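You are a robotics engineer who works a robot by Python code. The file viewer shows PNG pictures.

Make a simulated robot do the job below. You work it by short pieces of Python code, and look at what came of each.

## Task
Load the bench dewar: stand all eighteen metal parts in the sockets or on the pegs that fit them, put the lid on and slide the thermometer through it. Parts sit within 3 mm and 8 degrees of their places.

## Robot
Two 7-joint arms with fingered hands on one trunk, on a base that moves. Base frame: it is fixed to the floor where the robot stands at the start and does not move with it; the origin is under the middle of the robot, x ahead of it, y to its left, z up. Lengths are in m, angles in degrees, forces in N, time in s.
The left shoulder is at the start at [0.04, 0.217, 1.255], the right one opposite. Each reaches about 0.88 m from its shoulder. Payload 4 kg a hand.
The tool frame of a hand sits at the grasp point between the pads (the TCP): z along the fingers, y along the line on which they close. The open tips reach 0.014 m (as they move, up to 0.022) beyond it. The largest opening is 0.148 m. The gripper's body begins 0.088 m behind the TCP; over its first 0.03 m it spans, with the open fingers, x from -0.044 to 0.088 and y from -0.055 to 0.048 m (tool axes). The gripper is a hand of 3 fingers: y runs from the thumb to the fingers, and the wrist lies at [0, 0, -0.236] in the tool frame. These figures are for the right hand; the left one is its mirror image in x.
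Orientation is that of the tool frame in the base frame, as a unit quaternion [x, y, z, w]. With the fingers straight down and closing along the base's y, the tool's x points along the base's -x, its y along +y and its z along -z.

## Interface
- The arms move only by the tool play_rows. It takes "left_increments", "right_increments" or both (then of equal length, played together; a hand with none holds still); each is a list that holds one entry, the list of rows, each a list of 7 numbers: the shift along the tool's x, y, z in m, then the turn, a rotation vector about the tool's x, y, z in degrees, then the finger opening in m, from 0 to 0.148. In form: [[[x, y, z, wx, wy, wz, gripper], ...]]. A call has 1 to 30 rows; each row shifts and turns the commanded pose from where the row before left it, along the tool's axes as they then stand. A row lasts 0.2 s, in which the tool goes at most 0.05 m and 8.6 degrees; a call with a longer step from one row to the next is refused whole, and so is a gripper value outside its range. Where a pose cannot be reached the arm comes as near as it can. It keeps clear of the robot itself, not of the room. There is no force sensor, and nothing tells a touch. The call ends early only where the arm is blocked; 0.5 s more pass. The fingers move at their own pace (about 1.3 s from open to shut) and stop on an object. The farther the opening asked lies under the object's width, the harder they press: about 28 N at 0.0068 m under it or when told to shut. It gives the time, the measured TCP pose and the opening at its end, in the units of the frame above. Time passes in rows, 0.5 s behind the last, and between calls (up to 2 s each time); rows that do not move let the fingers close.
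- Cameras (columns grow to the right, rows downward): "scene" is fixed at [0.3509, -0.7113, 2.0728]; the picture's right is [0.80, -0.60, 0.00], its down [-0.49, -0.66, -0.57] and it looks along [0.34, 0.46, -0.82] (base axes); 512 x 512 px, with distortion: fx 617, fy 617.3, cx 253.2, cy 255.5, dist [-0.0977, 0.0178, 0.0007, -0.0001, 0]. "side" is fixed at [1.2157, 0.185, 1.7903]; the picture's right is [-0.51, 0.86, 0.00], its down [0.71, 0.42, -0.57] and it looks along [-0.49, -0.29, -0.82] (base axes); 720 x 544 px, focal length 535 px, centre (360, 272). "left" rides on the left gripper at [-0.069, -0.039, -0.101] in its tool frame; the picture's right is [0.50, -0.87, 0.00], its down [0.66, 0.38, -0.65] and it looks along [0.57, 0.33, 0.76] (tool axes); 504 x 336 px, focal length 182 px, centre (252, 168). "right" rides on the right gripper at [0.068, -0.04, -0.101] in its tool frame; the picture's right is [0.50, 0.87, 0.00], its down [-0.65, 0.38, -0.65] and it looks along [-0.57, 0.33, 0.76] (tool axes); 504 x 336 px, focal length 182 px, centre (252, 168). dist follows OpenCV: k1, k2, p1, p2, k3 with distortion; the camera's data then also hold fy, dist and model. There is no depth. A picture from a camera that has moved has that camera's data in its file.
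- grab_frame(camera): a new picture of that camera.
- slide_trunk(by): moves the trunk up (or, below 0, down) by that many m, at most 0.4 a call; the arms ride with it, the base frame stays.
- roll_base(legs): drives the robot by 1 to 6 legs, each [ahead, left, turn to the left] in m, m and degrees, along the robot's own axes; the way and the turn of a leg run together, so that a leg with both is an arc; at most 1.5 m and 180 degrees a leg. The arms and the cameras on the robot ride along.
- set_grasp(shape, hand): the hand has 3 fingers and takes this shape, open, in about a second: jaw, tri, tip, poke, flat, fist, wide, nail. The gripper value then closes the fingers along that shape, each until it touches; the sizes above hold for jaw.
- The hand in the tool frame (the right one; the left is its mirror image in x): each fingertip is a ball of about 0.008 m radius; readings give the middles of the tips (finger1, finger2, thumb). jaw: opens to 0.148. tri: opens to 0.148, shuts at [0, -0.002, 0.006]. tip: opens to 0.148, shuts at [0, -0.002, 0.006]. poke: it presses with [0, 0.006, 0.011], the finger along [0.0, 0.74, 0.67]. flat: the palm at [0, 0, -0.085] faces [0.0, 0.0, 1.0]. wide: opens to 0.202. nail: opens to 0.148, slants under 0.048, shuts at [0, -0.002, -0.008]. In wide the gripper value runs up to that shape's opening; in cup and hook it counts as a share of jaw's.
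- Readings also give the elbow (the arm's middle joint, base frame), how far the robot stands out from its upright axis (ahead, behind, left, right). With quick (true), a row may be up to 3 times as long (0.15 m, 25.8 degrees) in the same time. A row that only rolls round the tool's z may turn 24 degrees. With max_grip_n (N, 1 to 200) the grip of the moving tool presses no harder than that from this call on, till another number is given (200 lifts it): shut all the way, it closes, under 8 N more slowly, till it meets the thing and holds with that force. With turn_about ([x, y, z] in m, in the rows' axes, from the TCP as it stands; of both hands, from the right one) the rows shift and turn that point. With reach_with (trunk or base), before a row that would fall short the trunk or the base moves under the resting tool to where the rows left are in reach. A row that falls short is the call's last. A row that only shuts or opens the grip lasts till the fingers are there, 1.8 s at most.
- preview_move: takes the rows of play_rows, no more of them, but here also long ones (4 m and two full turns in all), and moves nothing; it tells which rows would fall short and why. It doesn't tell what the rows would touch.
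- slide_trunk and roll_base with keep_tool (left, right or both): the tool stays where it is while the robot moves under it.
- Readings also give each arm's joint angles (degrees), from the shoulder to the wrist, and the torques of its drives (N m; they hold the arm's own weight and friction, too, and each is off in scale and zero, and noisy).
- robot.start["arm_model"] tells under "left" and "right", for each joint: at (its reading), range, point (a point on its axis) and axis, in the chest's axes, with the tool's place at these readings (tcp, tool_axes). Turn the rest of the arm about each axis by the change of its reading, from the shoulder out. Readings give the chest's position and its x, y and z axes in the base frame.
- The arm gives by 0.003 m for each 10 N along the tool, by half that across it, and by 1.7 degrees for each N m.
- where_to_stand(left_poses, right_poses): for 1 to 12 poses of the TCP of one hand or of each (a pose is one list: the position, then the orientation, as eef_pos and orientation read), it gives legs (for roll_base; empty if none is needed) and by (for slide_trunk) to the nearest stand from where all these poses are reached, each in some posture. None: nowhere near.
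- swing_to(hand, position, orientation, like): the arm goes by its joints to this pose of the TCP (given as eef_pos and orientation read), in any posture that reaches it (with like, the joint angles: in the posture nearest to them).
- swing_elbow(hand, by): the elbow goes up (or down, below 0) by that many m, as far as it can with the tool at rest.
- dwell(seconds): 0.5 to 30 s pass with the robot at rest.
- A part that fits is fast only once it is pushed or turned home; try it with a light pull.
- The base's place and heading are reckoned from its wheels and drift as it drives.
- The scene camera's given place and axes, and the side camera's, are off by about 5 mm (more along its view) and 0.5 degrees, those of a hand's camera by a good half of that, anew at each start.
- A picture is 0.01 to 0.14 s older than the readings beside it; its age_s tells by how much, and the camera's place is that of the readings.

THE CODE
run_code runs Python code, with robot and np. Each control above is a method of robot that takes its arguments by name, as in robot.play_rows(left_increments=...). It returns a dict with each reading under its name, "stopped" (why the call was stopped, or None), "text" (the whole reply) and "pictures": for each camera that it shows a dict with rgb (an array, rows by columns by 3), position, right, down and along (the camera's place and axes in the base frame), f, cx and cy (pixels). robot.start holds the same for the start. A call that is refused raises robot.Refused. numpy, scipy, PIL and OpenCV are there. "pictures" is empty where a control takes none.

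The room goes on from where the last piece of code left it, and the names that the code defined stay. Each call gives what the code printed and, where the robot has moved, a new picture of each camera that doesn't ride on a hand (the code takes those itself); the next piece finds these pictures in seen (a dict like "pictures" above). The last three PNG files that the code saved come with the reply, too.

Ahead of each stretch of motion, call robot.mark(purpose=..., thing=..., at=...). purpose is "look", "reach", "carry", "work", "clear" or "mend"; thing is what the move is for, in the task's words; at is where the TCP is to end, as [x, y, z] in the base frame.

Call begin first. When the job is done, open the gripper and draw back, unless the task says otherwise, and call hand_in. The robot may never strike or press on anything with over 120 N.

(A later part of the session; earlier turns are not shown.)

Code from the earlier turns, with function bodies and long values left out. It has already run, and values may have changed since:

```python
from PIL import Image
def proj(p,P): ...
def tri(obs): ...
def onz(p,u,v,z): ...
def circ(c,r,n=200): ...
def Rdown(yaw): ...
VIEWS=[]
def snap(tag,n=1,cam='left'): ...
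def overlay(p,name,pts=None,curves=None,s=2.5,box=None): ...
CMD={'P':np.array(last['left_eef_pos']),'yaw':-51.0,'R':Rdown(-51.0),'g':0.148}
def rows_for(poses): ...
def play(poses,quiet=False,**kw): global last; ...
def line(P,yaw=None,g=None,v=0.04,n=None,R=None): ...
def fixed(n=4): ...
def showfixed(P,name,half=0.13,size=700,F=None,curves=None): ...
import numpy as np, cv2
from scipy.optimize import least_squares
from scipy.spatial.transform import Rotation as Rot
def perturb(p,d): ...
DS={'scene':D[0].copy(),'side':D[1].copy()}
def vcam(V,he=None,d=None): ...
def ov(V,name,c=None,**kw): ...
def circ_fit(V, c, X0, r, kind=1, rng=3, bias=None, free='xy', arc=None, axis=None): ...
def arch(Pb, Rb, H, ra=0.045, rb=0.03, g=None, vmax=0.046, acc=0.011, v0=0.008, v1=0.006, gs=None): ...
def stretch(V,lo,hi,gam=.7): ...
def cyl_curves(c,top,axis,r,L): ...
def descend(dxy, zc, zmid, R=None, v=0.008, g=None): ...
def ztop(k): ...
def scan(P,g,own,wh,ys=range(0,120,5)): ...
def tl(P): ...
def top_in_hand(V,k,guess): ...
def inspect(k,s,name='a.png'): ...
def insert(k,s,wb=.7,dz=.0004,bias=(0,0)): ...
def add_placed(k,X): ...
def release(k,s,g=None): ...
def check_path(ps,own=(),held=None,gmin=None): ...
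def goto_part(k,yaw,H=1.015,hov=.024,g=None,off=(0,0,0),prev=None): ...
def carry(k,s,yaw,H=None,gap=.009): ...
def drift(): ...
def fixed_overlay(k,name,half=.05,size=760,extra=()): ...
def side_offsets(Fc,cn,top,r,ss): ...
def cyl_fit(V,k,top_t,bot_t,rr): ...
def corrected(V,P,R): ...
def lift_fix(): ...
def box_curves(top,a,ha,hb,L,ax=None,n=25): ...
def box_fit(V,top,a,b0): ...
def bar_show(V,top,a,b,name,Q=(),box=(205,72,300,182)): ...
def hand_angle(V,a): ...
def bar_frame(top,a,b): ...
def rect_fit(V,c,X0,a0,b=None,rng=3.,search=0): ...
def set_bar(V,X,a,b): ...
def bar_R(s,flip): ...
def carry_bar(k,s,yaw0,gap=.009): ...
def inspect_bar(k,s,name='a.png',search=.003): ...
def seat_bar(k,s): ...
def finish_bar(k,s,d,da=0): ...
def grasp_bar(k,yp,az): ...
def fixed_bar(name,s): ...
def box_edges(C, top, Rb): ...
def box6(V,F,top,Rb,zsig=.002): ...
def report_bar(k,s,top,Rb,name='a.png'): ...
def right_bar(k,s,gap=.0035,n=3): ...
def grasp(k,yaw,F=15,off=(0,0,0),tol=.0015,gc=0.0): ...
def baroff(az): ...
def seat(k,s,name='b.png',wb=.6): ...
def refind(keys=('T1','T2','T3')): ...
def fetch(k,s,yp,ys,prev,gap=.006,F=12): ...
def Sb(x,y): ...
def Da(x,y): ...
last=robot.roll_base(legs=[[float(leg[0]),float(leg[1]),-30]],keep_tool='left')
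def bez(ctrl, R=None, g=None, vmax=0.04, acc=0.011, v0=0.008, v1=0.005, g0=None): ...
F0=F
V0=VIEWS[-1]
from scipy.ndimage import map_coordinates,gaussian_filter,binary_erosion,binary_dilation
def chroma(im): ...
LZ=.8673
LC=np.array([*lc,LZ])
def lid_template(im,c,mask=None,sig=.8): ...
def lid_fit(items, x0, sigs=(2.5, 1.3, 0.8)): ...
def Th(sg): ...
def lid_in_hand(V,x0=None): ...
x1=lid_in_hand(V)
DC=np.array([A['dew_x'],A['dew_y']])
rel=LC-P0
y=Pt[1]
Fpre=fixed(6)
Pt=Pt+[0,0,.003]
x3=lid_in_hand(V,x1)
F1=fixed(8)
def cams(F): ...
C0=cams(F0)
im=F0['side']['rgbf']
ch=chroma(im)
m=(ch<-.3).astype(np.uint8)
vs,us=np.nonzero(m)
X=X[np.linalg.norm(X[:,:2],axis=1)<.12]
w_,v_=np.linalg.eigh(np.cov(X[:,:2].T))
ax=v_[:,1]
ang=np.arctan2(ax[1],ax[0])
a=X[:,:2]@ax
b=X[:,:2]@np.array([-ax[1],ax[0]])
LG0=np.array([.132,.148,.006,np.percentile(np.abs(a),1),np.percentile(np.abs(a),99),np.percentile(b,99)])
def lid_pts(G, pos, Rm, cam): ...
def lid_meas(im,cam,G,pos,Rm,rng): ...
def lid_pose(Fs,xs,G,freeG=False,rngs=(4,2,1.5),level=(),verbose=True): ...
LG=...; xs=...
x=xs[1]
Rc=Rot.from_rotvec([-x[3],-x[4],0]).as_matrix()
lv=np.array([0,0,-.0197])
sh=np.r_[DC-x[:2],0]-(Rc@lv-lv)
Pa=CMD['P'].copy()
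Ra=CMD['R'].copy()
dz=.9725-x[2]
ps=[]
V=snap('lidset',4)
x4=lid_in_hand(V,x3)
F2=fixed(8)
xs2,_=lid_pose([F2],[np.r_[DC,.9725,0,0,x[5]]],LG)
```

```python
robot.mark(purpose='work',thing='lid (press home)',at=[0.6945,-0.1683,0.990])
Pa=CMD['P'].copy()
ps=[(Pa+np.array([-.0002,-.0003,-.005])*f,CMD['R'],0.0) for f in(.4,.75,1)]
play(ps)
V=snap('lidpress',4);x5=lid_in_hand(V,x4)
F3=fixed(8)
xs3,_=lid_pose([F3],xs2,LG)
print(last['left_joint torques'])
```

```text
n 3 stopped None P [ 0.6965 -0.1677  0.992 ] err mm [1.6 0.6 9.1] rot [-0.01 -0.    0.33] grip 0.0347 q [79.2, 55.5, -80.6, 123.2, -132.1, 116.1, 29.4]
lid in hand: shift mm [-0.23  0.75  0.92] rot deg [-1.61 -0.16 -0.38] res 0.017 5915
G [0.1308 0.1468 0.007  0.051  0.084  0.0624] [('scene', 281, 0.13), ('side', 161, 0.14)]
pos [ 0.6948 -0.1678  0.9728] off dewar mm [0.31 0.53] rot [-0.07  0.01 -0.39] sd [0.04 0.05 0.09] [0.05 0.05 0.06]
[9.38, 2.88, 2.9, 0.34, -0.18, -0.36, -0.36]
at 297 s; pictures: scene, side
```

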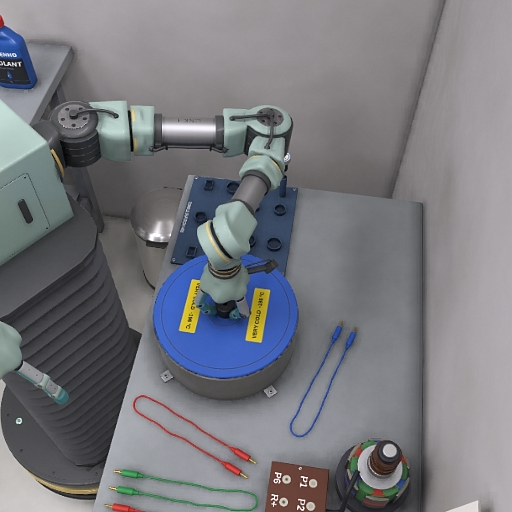

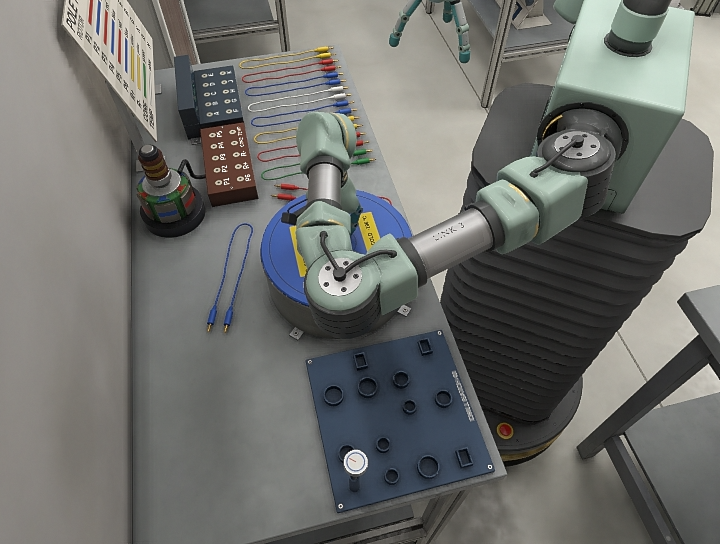

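```python
TH=np.array([1.0362,.0852,1.002])
ims=[]
for F_,cn in[(Fpre,'scene'),(F3,'side')]:
    c=cams(F_)[cn];q=proj(c,TH-[0,0,.07])[0];h=32
    x0,y0=int(q[0]-h),int(q[1]-h);p=dict(c);p['rgb']=F_[cn]['rgb'];p['rgbf']=F_[cn]['rgbf']
    im=overlay(p,None,curves=[circ(TH,.018,30),circ([*TH[:2],.928],.009,16),circ([*TH[:2],.858],.009,16)],s=12,box=(x0,y0,x0+2*h,y0+2*h));ims.append(im);print(cn,x0,y0,im.shape)
Image.fromarray(np.hstack(ims)).save('a.png')
# hand views that see the thermometer
for i,W in enumerate(VIEWS):
    if 'd' not in W: continue
    c=vcam(W);Pq=np.array([TH,TH-[0,0,.144]]);q=proj(c,Pq);d=(Pq-c['position'])@c['along']
    if (d>.03).all() and (q[:,0]>5).all() and (q[:,0]<500).all() and (q[:,1]>5).all() and (q[:,1]<330).all():print(i,W['tag'],W['P'],q.round(0).tolist(),d.round(2))
```

```text
scene 249 143 (768, 768, 3)
side 323 442 (768, 768, 3)
0 start [ 0.7445 -0.0751  1.1921] [[88.0, 144.0], [127.0, 112.0]] [0.35 0.46]
40 overS2 [0.9549 0.0887 0.9531] [[412.0, 41.0], [297.0, 19.0]] [0.04 0.15]
46 overS3 [0.993  0.1297 0.9524] [[342.0, 246.0], [297.0, 128.0]] [0.11 0.22]
47 atS3 [0.9951 0.1275 0.9273] [[359.0, 295.0], [300.0, 139.0]] [0.09 0.2 ]
48 closedS3 [0.994  0.1272 0.9272] [[359.0, 297.0], [300.0, 139.0]] [0.09 0.2 ]
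52 overM3 [1.0009 0.0454 0.951 ] [[175.0, 246.0], [213.0, 127.0]] [0.11 0.22]
53 atM3 [0.9993 0.0462 0.9279] [[157.0, 292.0], [210.0, 137.0]] [0.09 0.2 ]
54 closedM3 [0.9994 0.0461 0.9275] [[157.0, 292.0], [210.0, 137.0]] [0.09 0.2 ]
at 297 s; pictures: a.png
```

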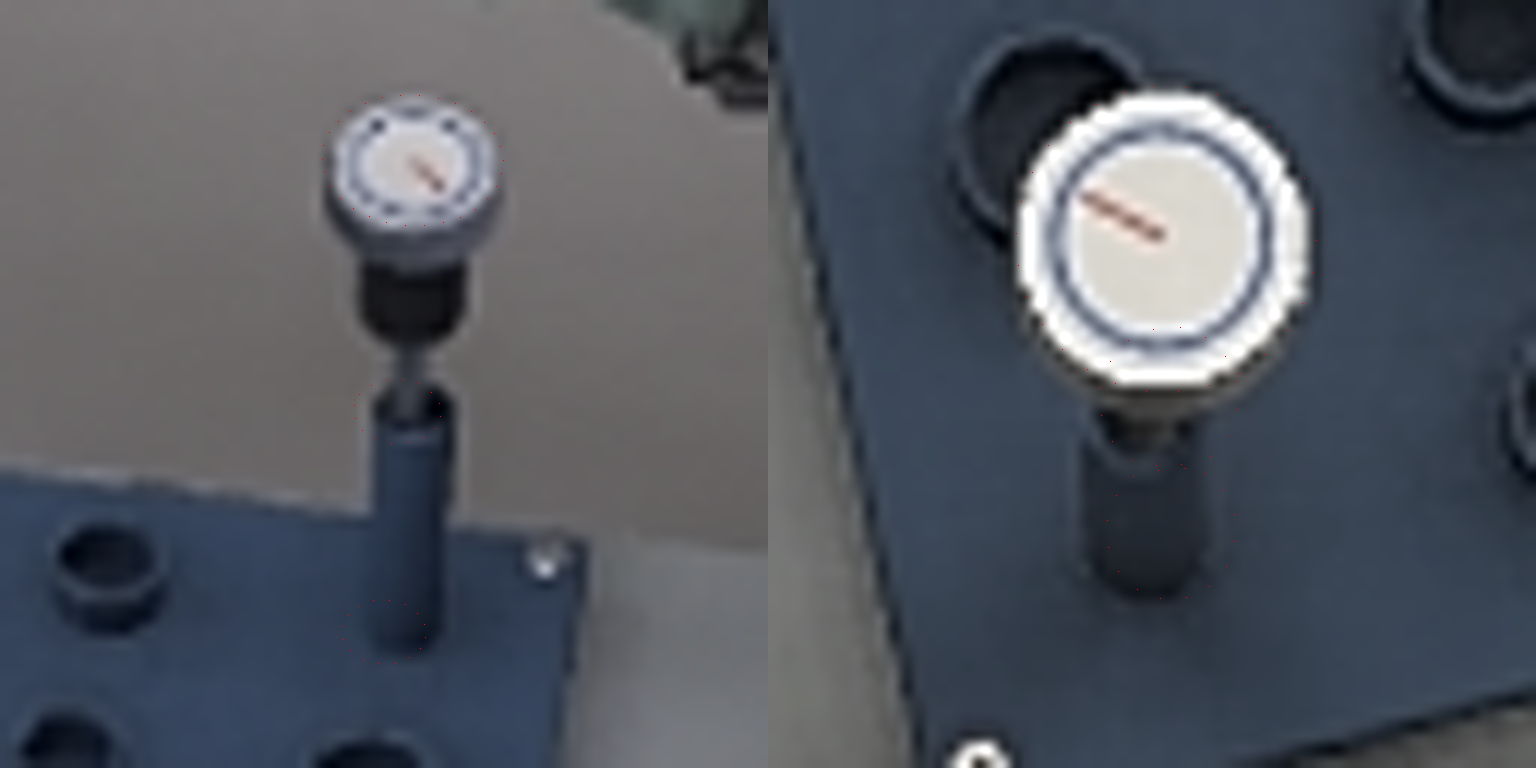

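```python
def tube_xy():
    c=cams(Fpre)['scene'];s=cams(F3)['side']
    return tri([(c,249+414/12-.5,143+410/12-.5),(s,323+1145/12-64-.5,442+432/12-.5)])
print(tube_xy())
TB=tube_xy()[0]
def th_curves(top,axv):
    axv=np.array(axv)/np.linalg.norm(axv);cs=[]
    for r,h in[(.018,0),(.018,.012),(.011,.012),(.011,.042),(.003,.042),(.003,.07),(.003,.144)]:
        cs.append(circ(np.array(top)-axv*h,r,24))
    return cs
ims=[]
for i in(46,52,40,len(VIEWS)-7):
    W=VIEWS[i];print(W['tag']);c=vcam(W);q=proj(c,TH-[0,0,.045])[0];h=84
    x0=int(np.clip(q[0]-h,0,504-2*h));y0=int(np.clip(q[1]-h,0,336-2*h));p=dict(c);p['rgb']=W['rgb']
    if 'rgbf' in W:p['rgbf']=W['rgbf']
    cs=th_curves(TH,[-.022,.022,1])+[circ([*TB[:2],.928],.0085,20),circ([*TB[:2],.858],.0085,20)]
    ims.append(overlay(p,None,curves=[C[(C-p['position'])@p['along']>.02] for C in cs if ((C-p['position'])@p['along']>.02).any()],s=4,box=(x0,y0,x0+2*h,y0+2*h)))
Image.fromarray(np.vstack([np.hstack(ims[:2]),np.hstack(ims[2:])])).save('a.png')
```

```text
(array([1.04065766, 0.08465133, 0.92581211]), [np.float64(0.0003852061906489012), np.float64(0.0003852061906489755)])
overS3
overM3
overS2
knob
at 297 s; pictures: a.png
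```

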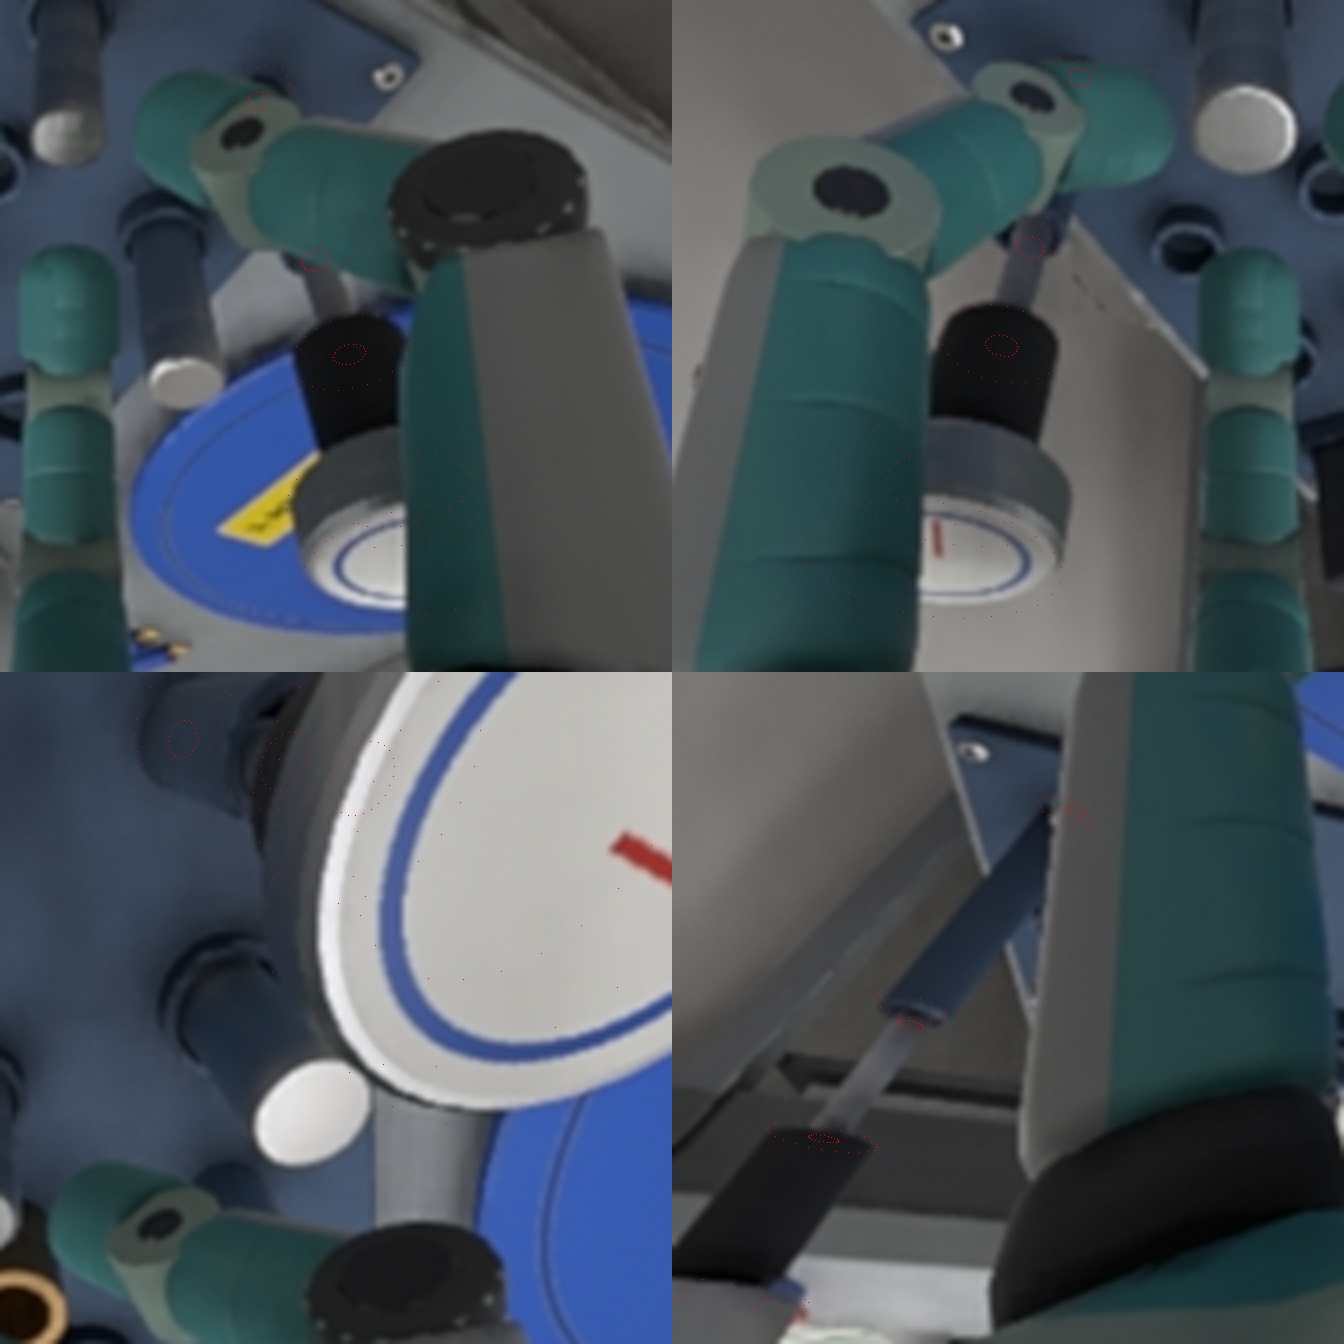

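```python
def prof(im,q,n,t,rng,step=.1):
    s=np.arange(-rng,rng+1e-6,step);S=q[:,None]+s[None,:,None]*n[:,None]
    return s,np.stack([np.mean([map_coordinates(im[...,j],[S[...,1]+d*t[:,None,1],S[...,0]+d*t[:,None,0]],order=3,mode='nearest') for d in(-.5,0,.5)],0) for j in range(3)],-1)
from scipy.ndimage import gaussian_filter1d as g1
def ring_pts(x,r):
    t=np.linspace(0,2*np.pi,48,endpoint=False);e=np.stack([np.cos(t),np.sin(t),0*t],1);tg=np.stack([-np.sin(t),np.cos(t),0*t],1);Rm=Rot.from_rotvec([x[3],x[4],0]).as_matrix()
    return x[:3]+r*e@Rm.T,tg@Rm.T,e@Rm.T
def ring_fit(items,x,r,rngs=(1,.7,.5),free_r=True):
    x=np.array(x,float)
    for k in rngs:
        M=[]
        for im,c in items:
            X,T,N=ring_pts(x,r);q=proj(c,X);t=proj(c,X+1e-4*T)-q;t/=np.linalg.norm(t,axis=1)[:,None];n=np.stack([-t[:,1],t[:,0]],1)
            sc=c['f']/((x[:3]-c['position'])@c['along']);rng=max(1.2,k*.003*sc)
            s,pr=prof(im,q,n,t,rng+2);d=g1(pr[...,2]-pr[...,0],max(5,.0003*sc/.1),axis=1);d0=np.where(np.abs(s)<=rng,d,-999);j=d0.argmax(1)
            ok=(np.abs(s[j])<rng-.1)&(d0.max(1)>22)&(pr[...,0].max(1)>140)&(q[:,0]>3)&(q[:,0]<im.shape[1]-4)&(q[:,1]>3)&(q[:,1]<im.shape[0]-4)
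            M.append((c,q+s[j][:,None]*n,n,ok,min(1,1500/sc)))
        def f(y,split=False):
            o=[(((proj(c,ring_pts(y,y[5])[0])-Q)*n).sum(1)*w)[ok] for c,Q,n,ok,w in M]
            if split:return o
            return np.concatenate(o+[y[3:5]*2,[(y[5]-r)*(1 if free_r else 1e5)]])
        rr=least_squares(f,np.r_[x,r],loss='cauchy',f_scale=.3,x_scale=.001);x=rr.x[:5];r=rr.x[5]
    print('ring',x[:3].round(4),'tilt',np.degrees(x[3:]).round(2),'r',round(r,4),[(len(o),round(float(np.median(np.abs(o))*1.48),2)) for o in f(rr.x,True) if len(o)])
    return x,r
def img(W):return W['rgbf'] if 'rgbf' in W else W['rgb'].astype(np.float32)
it=[(Fpre['scene']['rgbf'],cams(Fpre)['scene']),(F3['side']['rgbf'],cams(F3)['side'])]
xr,RR=ring_fit(it,np.r_[TH,0,0],.0135)
xr2,RR2=ring_fit(it+[(img(VIEWS[i]),vcam(VIEWS[i])) for i in(46,47,52,53,40)],xr,RR)
# stem edges in the 'knob' view and others
for i in(len(VIEWS)-7,len(VIEWS)-6,52,53,46):
    W=VIEWS[i];c=vcam(W);out=[]
    for z in(.935,.94,.945,.95):
        Pz=np.array([1.0385,.085,z]);v=Pz-c['position'];lat=np.cross([0,0,1],v);lat/=np.linalg.norm(lat);s=np.arange(-.012,.012,.0001)
        q=proj(c,Pz+s[:,None]*lat);p=np.stack([map_coordinates(img(W)[...,j],[q[:,1],q[:,0]],order=3,mode='nearest') for j in range(3)],-1)
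        g=np.linalg.norm(g1(p,2,axis=0,order=1),axis=1);a=np.argmax(np.where((s<-.001)&(s>-.008),g,0));b=np.argmax(np.where((s>.001)&(s<.008),g,0));out.append((round((s[a]+s[b])/2*1e3,1),round((s[b]-s[a])/2*1e3,1)))
    print(W['tag'],lat.round(2),[(float(a),float(b)) for a,b in out])
```

```text
ring [1.0376 0.0847 1.0017] tilt [-0. -0.] r 0.0135 [(2, 0.0)]
ring [1.0363 0.0848 1.0012] tilt [-1.53 -1.1 ] r 0.0126 [(2, 0.19), (8, 0.18), (6, 0.07), (5, 0.43), (33, 0.06)]
knob [-0.92 -0.4   0.  ] [(0.8, 3.9), (1.1, 4.2), (1.3, 4.4), (-1.6, 6.3)]
knobgrip [-0.92 -0.4   0.  ] [(1.4, 4.2), (1.5, 4.2), (1.6, 4.2), (1.5, 3.9)]
overM3 [-0.99  0.12  0.  ] [(0.6, 3.8), (0.7, 3.8), (0.8, 3.8), (1.5, 6.2)]
atM3 [-0.99  0.13  0.  ] [(0.6, 3.8), (0.8, 3.9), (0.9, 3.9), (-1.3, 6.1)]
overS3 [ 0.98  0.18 -0.  ] [(-2.1, 4.3), (-1.3, 3.6), (-1.2, 3.7), (-0.8, 4.2)]
at 297 s; pictures: none, as the robot has not moved
```

```python
c=cams(F3)['scene']
for uv in[(105,213),(125,217),(135,219)]:
    X=onz(c,*uv,0);print(X,(X[0]+X[1])/2**.5)
TH=np.array([1.0363,.0848,1.0015])
Pa=CMD['P'].copy();Ra=CMD['R'].copy()
offT=np.array([0,-.0002,.0028])
Pg=np.array([TH[0],TH[1]-.0007,1.000])-offT
Ph=Pg+[0,0,.030]
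rel_ps=[(Pa+[0,0,.005],Ra,0.0),(Pa+[0,0,.005],Ra,.055)]
sv=dict(CMD);CMD['P']=Pa+[0,0,.005];CMD['g']=.055
go=bez([[*Pa[:2],1.07],[Pa[0]+.01,Pa[1]+.007,1.06],[Ph[0]-.03,Ph[1]-.02,1.06],[*Ph[:2],1.07],Ph],R=Rdown(10),g=.055,vmax=.046,acc=.012,v0=.008,v1=.005)
CMD.update(sv)
for p in go:print(p[0].round(4),round(np.linalg.norm(p[0][:2]-DC),3),round(np.linalg.norm(p[0][:2]-TH[:2]),3))
pv=robot.preview_move(left_increments=[rows_for(rel_ps+go+[(Pg,Rdown(10),.055),(Pg+[0,0,.15],Rdown(10),.055),(np.r_[DC,1.16],Rdown(10),.055)])]);print(pv['text'])
```

```text
[0.83435611 1.01357243 0.        ] 1.3066827989860177
[0.89419852 0.94292399 0.        ] 1.2990417804621428
[0.92381862 0.90796649 0.        ] 1.2952676698195262
[ 0.695  -0.1683  0.9953] 0.001 0.425
[ 0.6965 -0.1672  1.0137] 0.002 0.423
[ 0.7099 -0.1572  1.037 ] 0.019 0.406
[ 0.7407 -0.1343  1.0498] 0.057 0.368
[ 0.7746 -0.1091  1.0552] 0.1 0.326
[ 0.8086 -0.0838  1.058 ] 0.142 0.283
[ 0.8427 -0.0584  1.0594] 0.185 0.241
[ 0.8768 -0.0331  1.0601] 0.227 0.198
[ 0.911  -0.0078  1.0602] 0.27 0.156
[0.9452 0.0175 1.0595] 0.312 0.113
[0.9794 0.0428 1.0577] 0.355 0.071
[1.0097 0.0651 1.0537] 0.392 0.033
[1.0301 0.0799 1.0451] 0.417 0.008
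[1.0361 0.0842 1.0318] 0.425 0.001
[1.0363 0.0843 1.0272] 0.425 0.001
every row is in reach
left fingertips at the last pose, as now bent (base frame): [[0.716, -0.15, 1.156], [0.674, -0.159, 1.158], [0.701, -0.189, 1.158]]
at 297 s; pictures: scene, side
```

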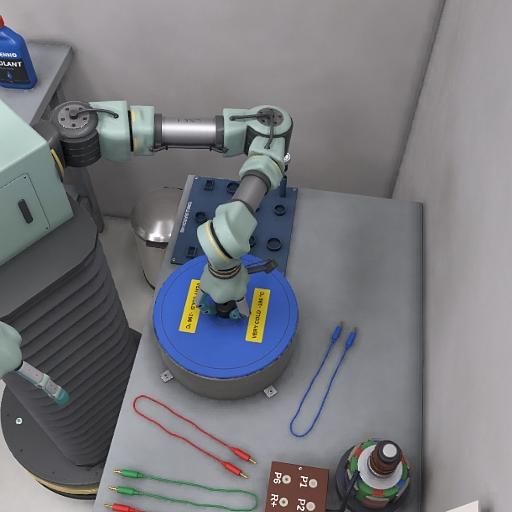

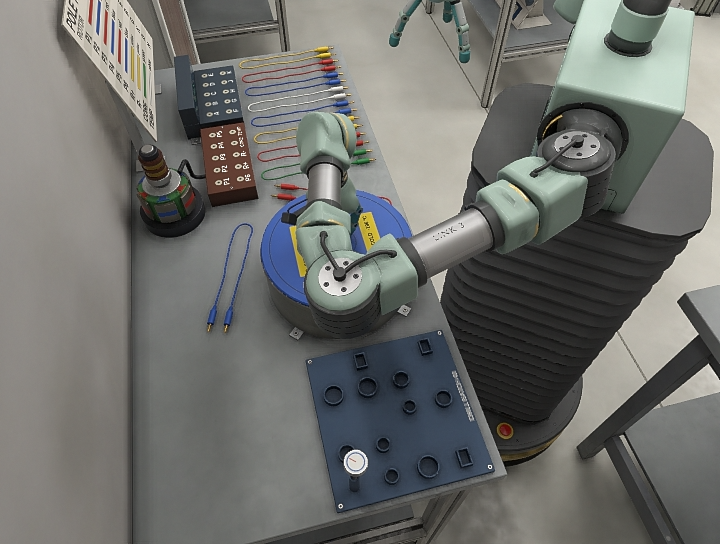

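```python
robot.mark(purpose='clear',thing='lid',at=[0.695,-0.168,1.02])
play([(Pa+[0,0,.0045],Ra,0.0),(Pa+[0,0,.0045],Ra,.055)])
print('open',last['left_grip_width'])
assert last['left_grip_width']>.05
robot.mark(purpose='reach',thing='thermometer',at=[1.036,0.085,1.0])
play(go)
V=snap('overTH',4);V['d']=np.r_[-.0025,-.0012,.0003,0,0,np.radians(-.13)];V['where']=V0['where']
ov(V,'a.png',s=2.5,extra=[circ(TH,.018,40),circ(TH,.0126,40),circ([*TB[:2],.858],.0085,20)])
F4=fixed(8)
xs4,_=lid_pose([F4],xs3,LG)
```

```text
n 2 stopped None P [ 0.6968 -0.1682  0.9907] err mm [1.9 0.1 3.3] rot [-0.01  0.    0.21] grip 0.0541 q [79.2, 55.6, -80.7, 123.4, -132.1, 116.2, 29.5]
open 0.0541
n 15 stopped None P [1.0381 0.086  1.0281] err mm [1.8 1.7 0.9] rot [ 0.23  0.02 -0.02] grip 0.0541 q [87.8, 112.1, -86.3, 104.2, -125.3, 111.7, -43.3]
G [0.1308 0.1468 0.007  0.051  0.084  0.0624] [('scene', 323, 0.15), ('side', 328, 0.15)]
pos [ 0.6947 -0.1678  0.9728] off dewar mm [0.28 0.51] rot [-0.   -0.06 -0.37] sd [0.04 0.03 0.06] [0.04 0.04 0.05]
at 302 s; pictures: scene, side, a.png
```

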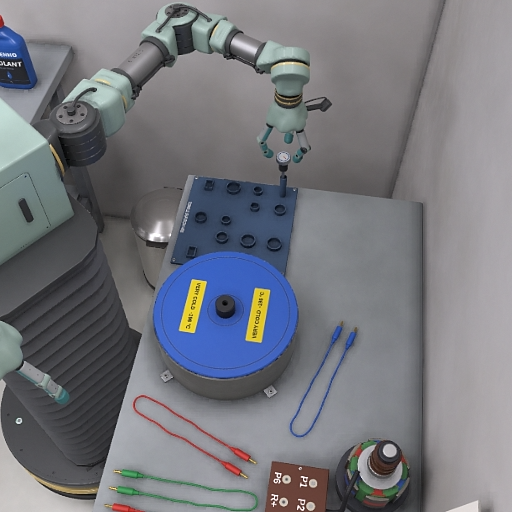

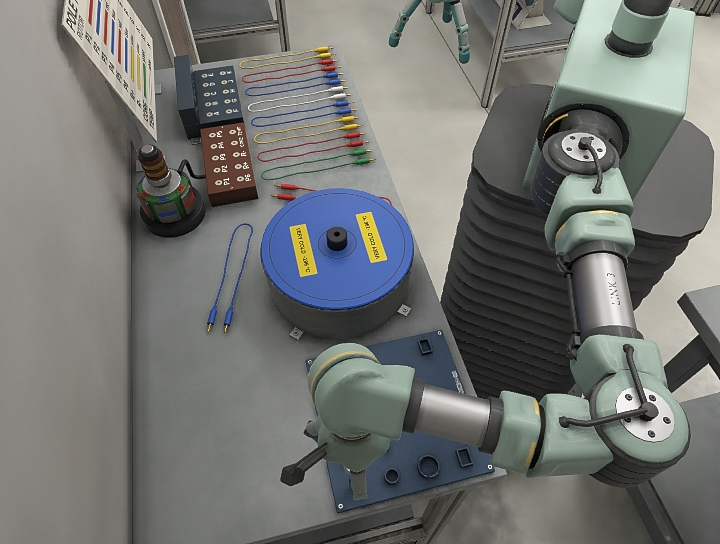

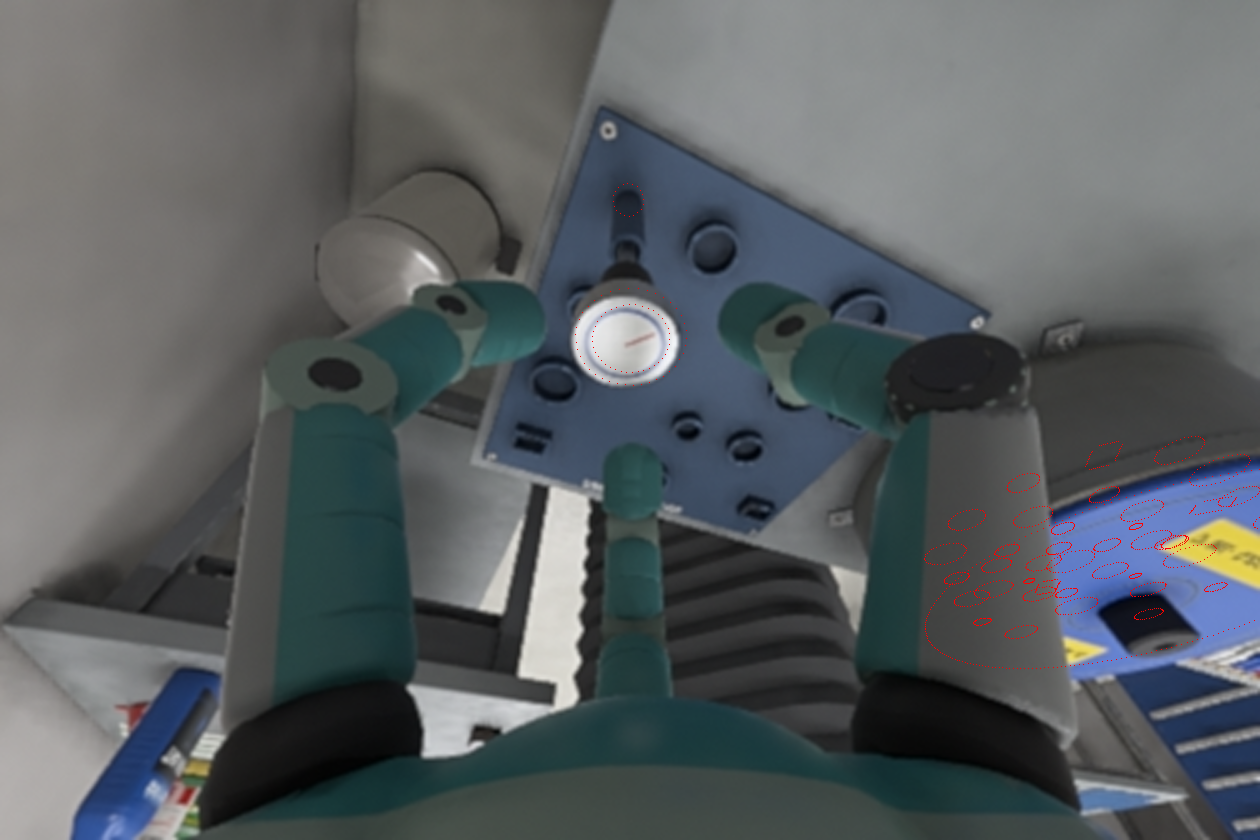

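```python
def ring_fit(items,x,r,rngs=(1,.7,.5),free_r=False,tw=2,verbose=True):
    x=np.array(x,float);x0=x.copy()
    for k in rngs:
        M=[]
        for im,c in items:
            X,T,N=ring_pts(x,r);q=proj(c,X);t=proj(c,X+1e-4*T)-q;t/=np.linalg.norm(t,axis=1)[:,None];n=np.stack([-t[:,1],t[:,0]],1)
            sc=c['f']/((x[:3]-c['position'])@c['along']);rng=max(1.,k*.003*sc)
            s,pr=prof(im,q,n,t,rng+2);d=g1(pr[...,2]-pr[...,0],max(4,.0003*sc/.1),axis=1)-.5*g1(pr[...,0],max(4,.0003*sc/.1),axis=1)
            d0=np.where(np.abs(s)<=rng,d,-999);j=d0.argmax(1)
            ok=(np.abs(s[j])<rng-.1)&(d0.max(1)-np.maximum(d[:,:len(s)//2].min(1),d[:,len(s)//2:].min(1))>8)&(pr[...,0].max(1)>140)&(q[:,0]>3)&(q[:,0]<im.shape[1]-4)&(q[:,1]>3)&(q[:,1]<im.shape[0]-4)
            M.append((c,q+s[j][:,None]*n,n,ok,min(1,1500/sc)))
        def f(y,split=False):
            o=[(((proj(c,ring_pts(y,y[5])[0])-Q)*n).sum(1)*w)[ok] for c,Q,n,ok,w in M]
            if split:return o
            return np.concatenate(o+[(y[3:5]-x0[3:5])*tw,[(y[5]-r)*(1 if free_r else 1e5)]])
        rr=least_squares(f,np.r_[x,r],loss='cauchy',f_scale=.3,x_scale=.001);x=rr.x[:5];r=rr.x[5]
    if verbose:print('ring',x[:3].round(4),'tilt',np.degrees(x[3:]).round(2),'r',round(r,5),[(len(o),round(float(np.median(np.abs(o))*1.48),2)) for o in f(rr.x,True) if len(o)])
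    return x,r
xr,RR=ring_fit(it,np.r_[TH,0,0],.0126,free_r=True)
xr2,RR2=ring_fit(it+[(img(VIEWS[i]),vcam(VIEWS[i])) for i in(46,47,52,53,40)],xr,RR,free_r=True)
c=vcam(V);Pt_=V['P']+V['d'][:3]
for r in(.0124,.0126,.0128,.013):
    xh,_=ring_fit([(V['rgbf'],c)],np.r_[TH+[-.001,0,0],xr2[3:]],r);print('  rel TCP mm',((xh[:3]-Pt_)*1e3).round(1))
```

```text
ring [1.0364 0.0845 1.001 ] tilt [ 0.42 -2.28] r 0.01275 [(32, 0.15), (48, 0.07)]
ring [1.0364 0.0846 1.001 ] tilt [-0.78 -0.74] r 0.01275 [(31, 0.15), (48, 0.11), (16, 0.18), (10, 0.22), (21, 0.2), (13, 1.43), (32, 0.08)]
ring [1.0368 0.0867 1.0042] tilt [-0.34 -0.88] r 0.0124 [(48, 0.07)]
  rel TCP mm [  1.2   1.9 -24.2]
ring [1.0357 0.0871 1.0022] tilt [-0.39 -0.93] r 0.0126 [(48, 0.07)]
  rel TCP mm [  0.1   2.3 -26.2]
ring [1.0345 0.0876 1.0001] tilt [-0.3  -0.84] r 0.0128 [(48, 0.03)]
  rel TCP mm [ -1.1   2.8 -28.3]
ring [1.0333 0.0881 0.9981] tilt [-0.4  -0.73] r 0.013 [(48, 0.03)]
  rel TCP mm [ -2.3   3.3 -30.3]
at 302 s; pictures: none, as the robot has not moved
```

```python
xh,_=ring_fit([(V['rgbf'],c)],np.r_[TH+[-.001,0.002,0],xr2[3:]],.01275)
print(proj(c,xh[:3]),V['R'].T@(xh[:3]-Pt_)*1e3,(xh[:3]-Pt_)*1e3)
W=[w for w in VIEWS if w['tag']=='knob'][-1];cw=vcam(W);Xk=np.array([1.08784296,-0.16660138,0.8946])
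print(proj(cw,Xk),W['R'].T@(Xk-W['P']-W['d'][:3])*1e3)
for cc,WW in((c,V),(cw,W)):
    print(proj(cc,WW['P']+WW['d'][:3]+WW['R']@[0,0,.027]),WW['R'].T@(cc['position']-WW['P']-WW['d'][:3]))
ov(V,'a.png',s=8,box=(200,60,300,170),extra=[ring_pts(xh,.01275)[0],ring_pts(xh,.018)[0]])
```

```text
ring [1.0348 0.0875 1.0006] tilt [-0.28 -0.9 ] r 0.01275 [(48, 0.04)]
[[249.51503782 137.6631481 ]] [ 0.36443358  2.70839098 27.80406073] [ -0.83816229   2.71498599 -27.79317042]
[[251.69889931 135.16068503]] [-1.6285708  -0.54612117 26.09596483]
[[252.12940733 136.38919401]] [-0.06700518 -0.03849495 -0.10181247]
[[252.12947882 136.3890201 ]] [-0.0670056  -0.03849545 -0.10181201]
at 302 s; pictures: a.png
```

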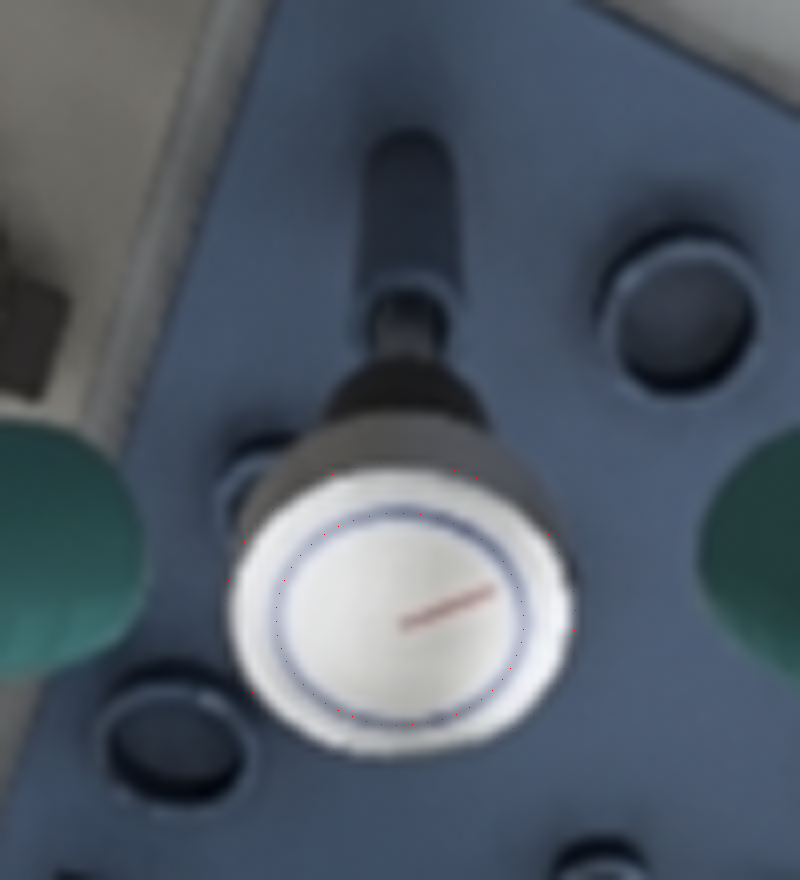

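```python
P=CMD['P']+[-.0007,.002,-.0288]
ps=line(P,v=.012,n=4)
ps+=[(P,CMD['R'],0.0)]
play(ps,max_grip_n=15)
Vg=snap('THgrip',4);Vg['d']=V['d'].copy();Vg['where']=V0['where']
c=vcam(Vg);Pt_=Vg['P']+Vg['d'][:3]
xh,_=ring_fit([(Vg['rgbf'],c)],np.r_[Pt_+[0,.0007,.001],xr2[3:]],.01275);print((xh[:3]-Pt_)*1e3)
print(last['left_fingertips'])
ov(Vg,'a.png',s=5,box=(160,50,340,230),extra=[ring_pts(xh,.01275)[0]])
```

```text
n 5 stopped None P [1.037  0.0891 0.9998] err mm [1.4 2.8 1.4] rot [ 0.23  0.02 -0.02] grip 0.0318 q [89.1, 112.6, -92.4, 104.8, -123.8, 105.2, -40.0]
ring [1.0343 0.0872 1.0018] tilt [-0.03 -1.73] r 0.01275 [(48, 0.05)]
[-0.21252569 -0.66644222  1.68151006]
[[-0.0193, 0.0107, 0.0058], [0.0202, 0.0109, 0.0062], [-0.0005, -0.0235, 0.006]]
at 305 s; pictures: scene, side, a.png
```

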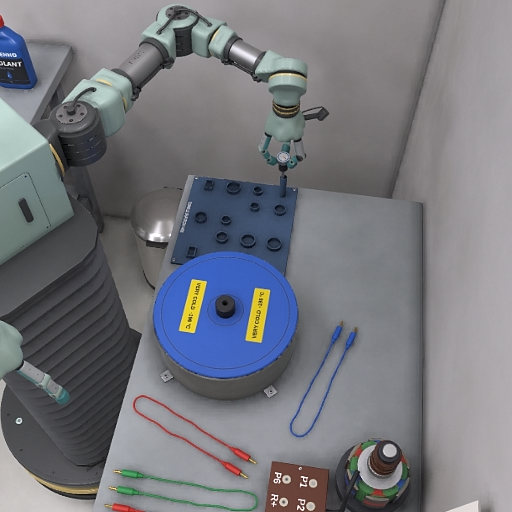

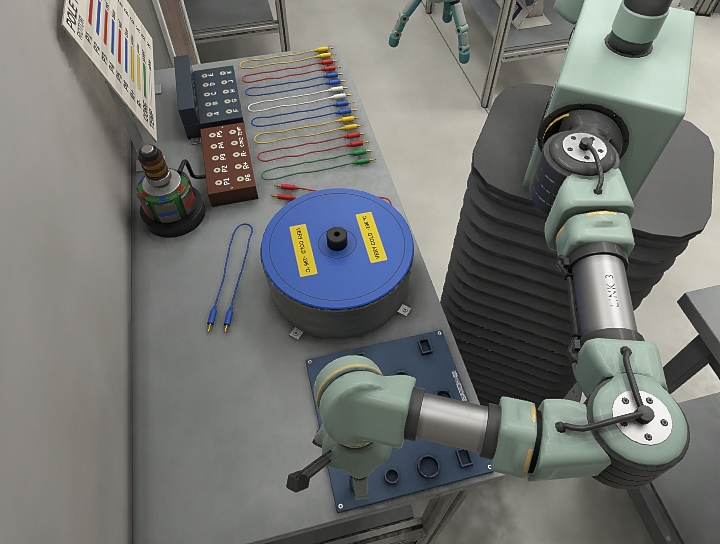

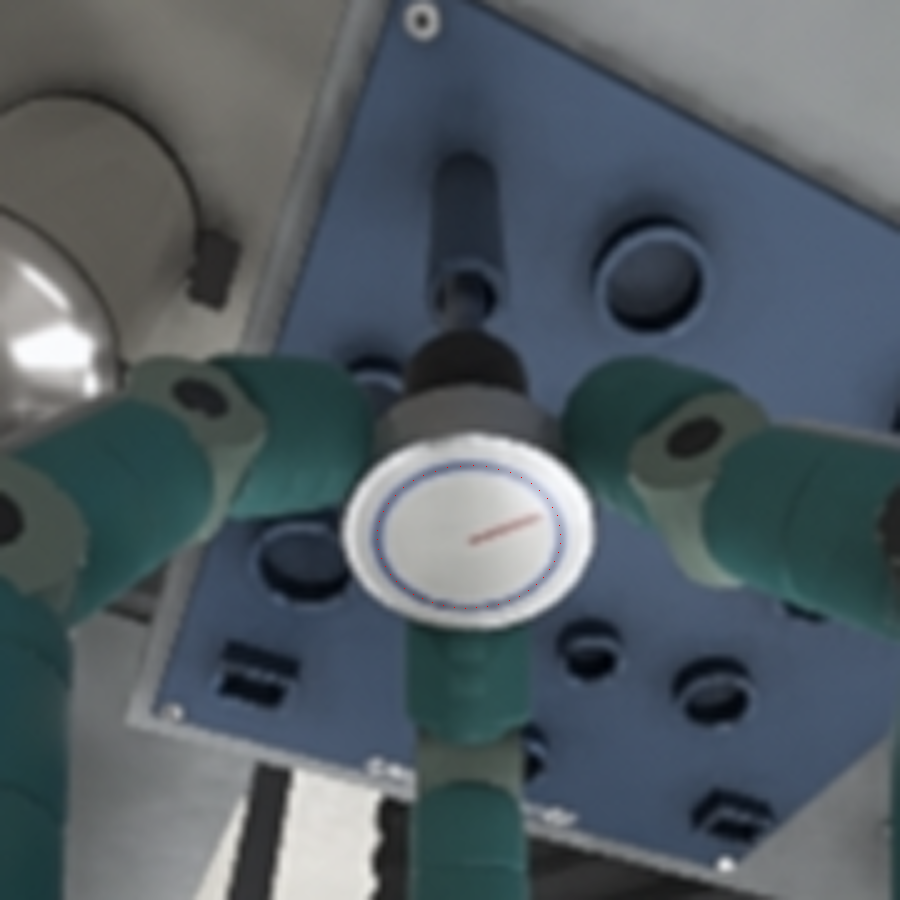

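```python
from math import comb
def bzpts(C,m=500):
    C=np.array(C,float);t=np.linspace(0,1,m);n=len(C)-1
    return sum(comb(n,i)*(t**i*(1-t)**(n-i))[:,None]*C[i] for i in range(n+1))
def along(B,vmax,acc,v0,v1):
    s=np.r_[0,np.cumsum(np.linalg.norm(np.diff(B,axis=0),axis=1))];L=s[-1]
    for N in range(1,31):
        k=np.arange(N);v=np.minimum(np.minimum(v0+acc*k,v1+acc*k[::-1]),vmax)
        if v.sum()>=L:break
    else: raise RuntimeError('too long')
    ss=np.cumsum(v)*L/v.sum()
    return np.array([[np.interp(x,s,B[:,j]) for j in range(3)] for x in ss]),ss,L
Pa=CMD['P'].copy();Ra=CMD['R'].copy()
KN=np.array([.6947,-.1678,1.000])
Pe=np.array([KN[0],KN[1],1.162])
P1_=Pa+[0,0,.088]
B=np.vstack([np.linspace(Pa,P1_,100)[:-1],bzpts([P1_,P1_+[0,0,.09],Pa*.8+Pe*.2+[0,0,.16],Pe+[.05,.037,.028],Pe+[0,0,.02],Pe])])
Q,ss,L=along(B,.044,.007,.005,.004)
w=np.radians([0,1.3,0]);ps=[]
for q,s in zip(Q,ss):
    f=np.clip((s-.12)/(L-.2),0,1);ps.append((q,Rot.from_rotvec(w*f).as_matrix()@Ra,0.0))
    print(q.round(4),'lat',round(np.linalg.norm(q[:2]-Pa[:2]),4),'to dewar',round(np.linalg.norm(q[:2]-DC),3),'tip z',round(q[2]+.002-.143,3))
pv=robot.preview_move(left_increments=[rows_for(ps)]);print(pv['text'])
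```

```text
[1.0356 0.0863 1.0033] lat 0.0 to dewar 0.426 tip z 0.862
[1.0356 0.0863 1.0152] lat 0.0 to dewar 0.426 tip z 0.874
[1.0356 0.0863 1.0339] lat 0.0 to dewar 0.426 tip z 0.893
[1.0356 0.0863 1.0595] lat 0.0 to dewar 0.426 tip z 0.919
[1.0355 0.0862 1.0921] lat 0.0001 to dewar 0.426 tip z 0.951
[1.0257 0.0789 1.129 ] lat 0.0124 to dewar 0.413 tip z 0.988
[0.9981 0.0583 1.1546] lat 0.0468 to dewar 0.379 tip z 1.014
[0.965  0.0337 1.1679] lat 0.088 to dewar 0.338 tip z 1.027
[0.9308 0.0081 1.1756] lat 0.1307 to dewar 0.295 tip z 1.035
[ 0.8962 -0.0177  1.1801] lat 0.1739 to dewar 0.252 tip z 1.039
[ 0.8615 -0.0436  1.1828] lat 0.2172 to dewar 0.209 tip z 1.042
[ 0.8267 -0.0695  1.1839] lat 0.2606 to dewar 0.165 tip z 1.043
[ 0.7919 -0.0954  1.1837] lat 0.304 to dewar 0.122 tip z 1.043
[ 0.7611 -0.1184  1.1822] lat 0.3424 to dewar 0.083 tip z 1.041
[ 0.7359 -0.1372  1.1798] lat 0.3738 to dewar 0.052 tip z 1.039
[ 0.7163 -0.1517  1.1764] lat 0.3983 to dewar 0.027 tip z 1.035
[ 0.7026 -0.162   1.1719] lat 0.4154 to dewar 0.01 tip z 1.031
[ 0.6955 -0.1672  1.1657] lat 0.4241 to dewar 0.002 tip z 1.025
[ 0.6947 -0.1678  1.162 ] lat 0.4252 to dewar 0.001 tip z 1.021
every row is in reach
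left fingertips at the last pose, as now bent (base frame): [[0.715, -0.153, 1.158], [0.675, -0.16, 1.159], [0.701, -0.191, 1.158]]
at 305 s; pictures: scene, side
```

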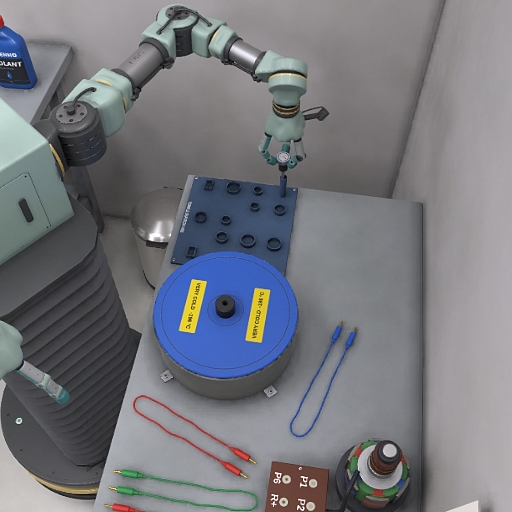

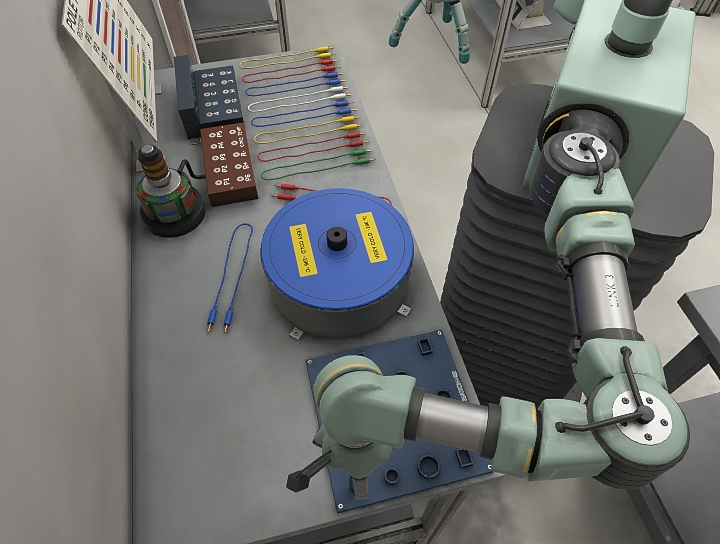

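```python
robot.mark(purpose='carry',thing='thermometer',at=[0.6947,-0.1678,1.043])
play(ps)
V=snap('THhover',6);V['d']=np.r_[-.002,0,0,0,0,np.radians(-.13)];V['where']=V0['where']
c=vcam(V);Pt_=V['P']+V['d'][:3]
xh,_=ring_fit([(V['rgbf'],c)],np.r_[Pt_+[0,0,.0015],0,0],.01275);print((xh[:3]-Pt_)*1e3)
p=dict(c);p['rgb']=V['rgb'];p['rgbf']=V['rgbf']
overlay(p,'a.png',curves=[circ(KN,.02,40),circ(KN,.0055,16)],s=6,box=(170,20,340,190))
F5=fixed(10)
showfixed([*DC,1.06],'b.png',half=.12,size=900,F=F5);
```

```text
n 19 stopped None P [ 0.6967 -0.1676  1.1647] err mm [2.  0.2 2.7] rot [ 0.01 -0.03  0.21] grip 0.032 q [-39.2, 131.3, 51.8, 118.1, -88.0, 94.0, 28.2]
ring [ 0.6952 -0.1679  1.1671] tilt [-0.65  0.78] r 0.01275 [(48, 0.05)]
[ 0.52765564 -0.3411201   2.35753906]
at 310 s; pictures: scene, side, a.png, b.png
```

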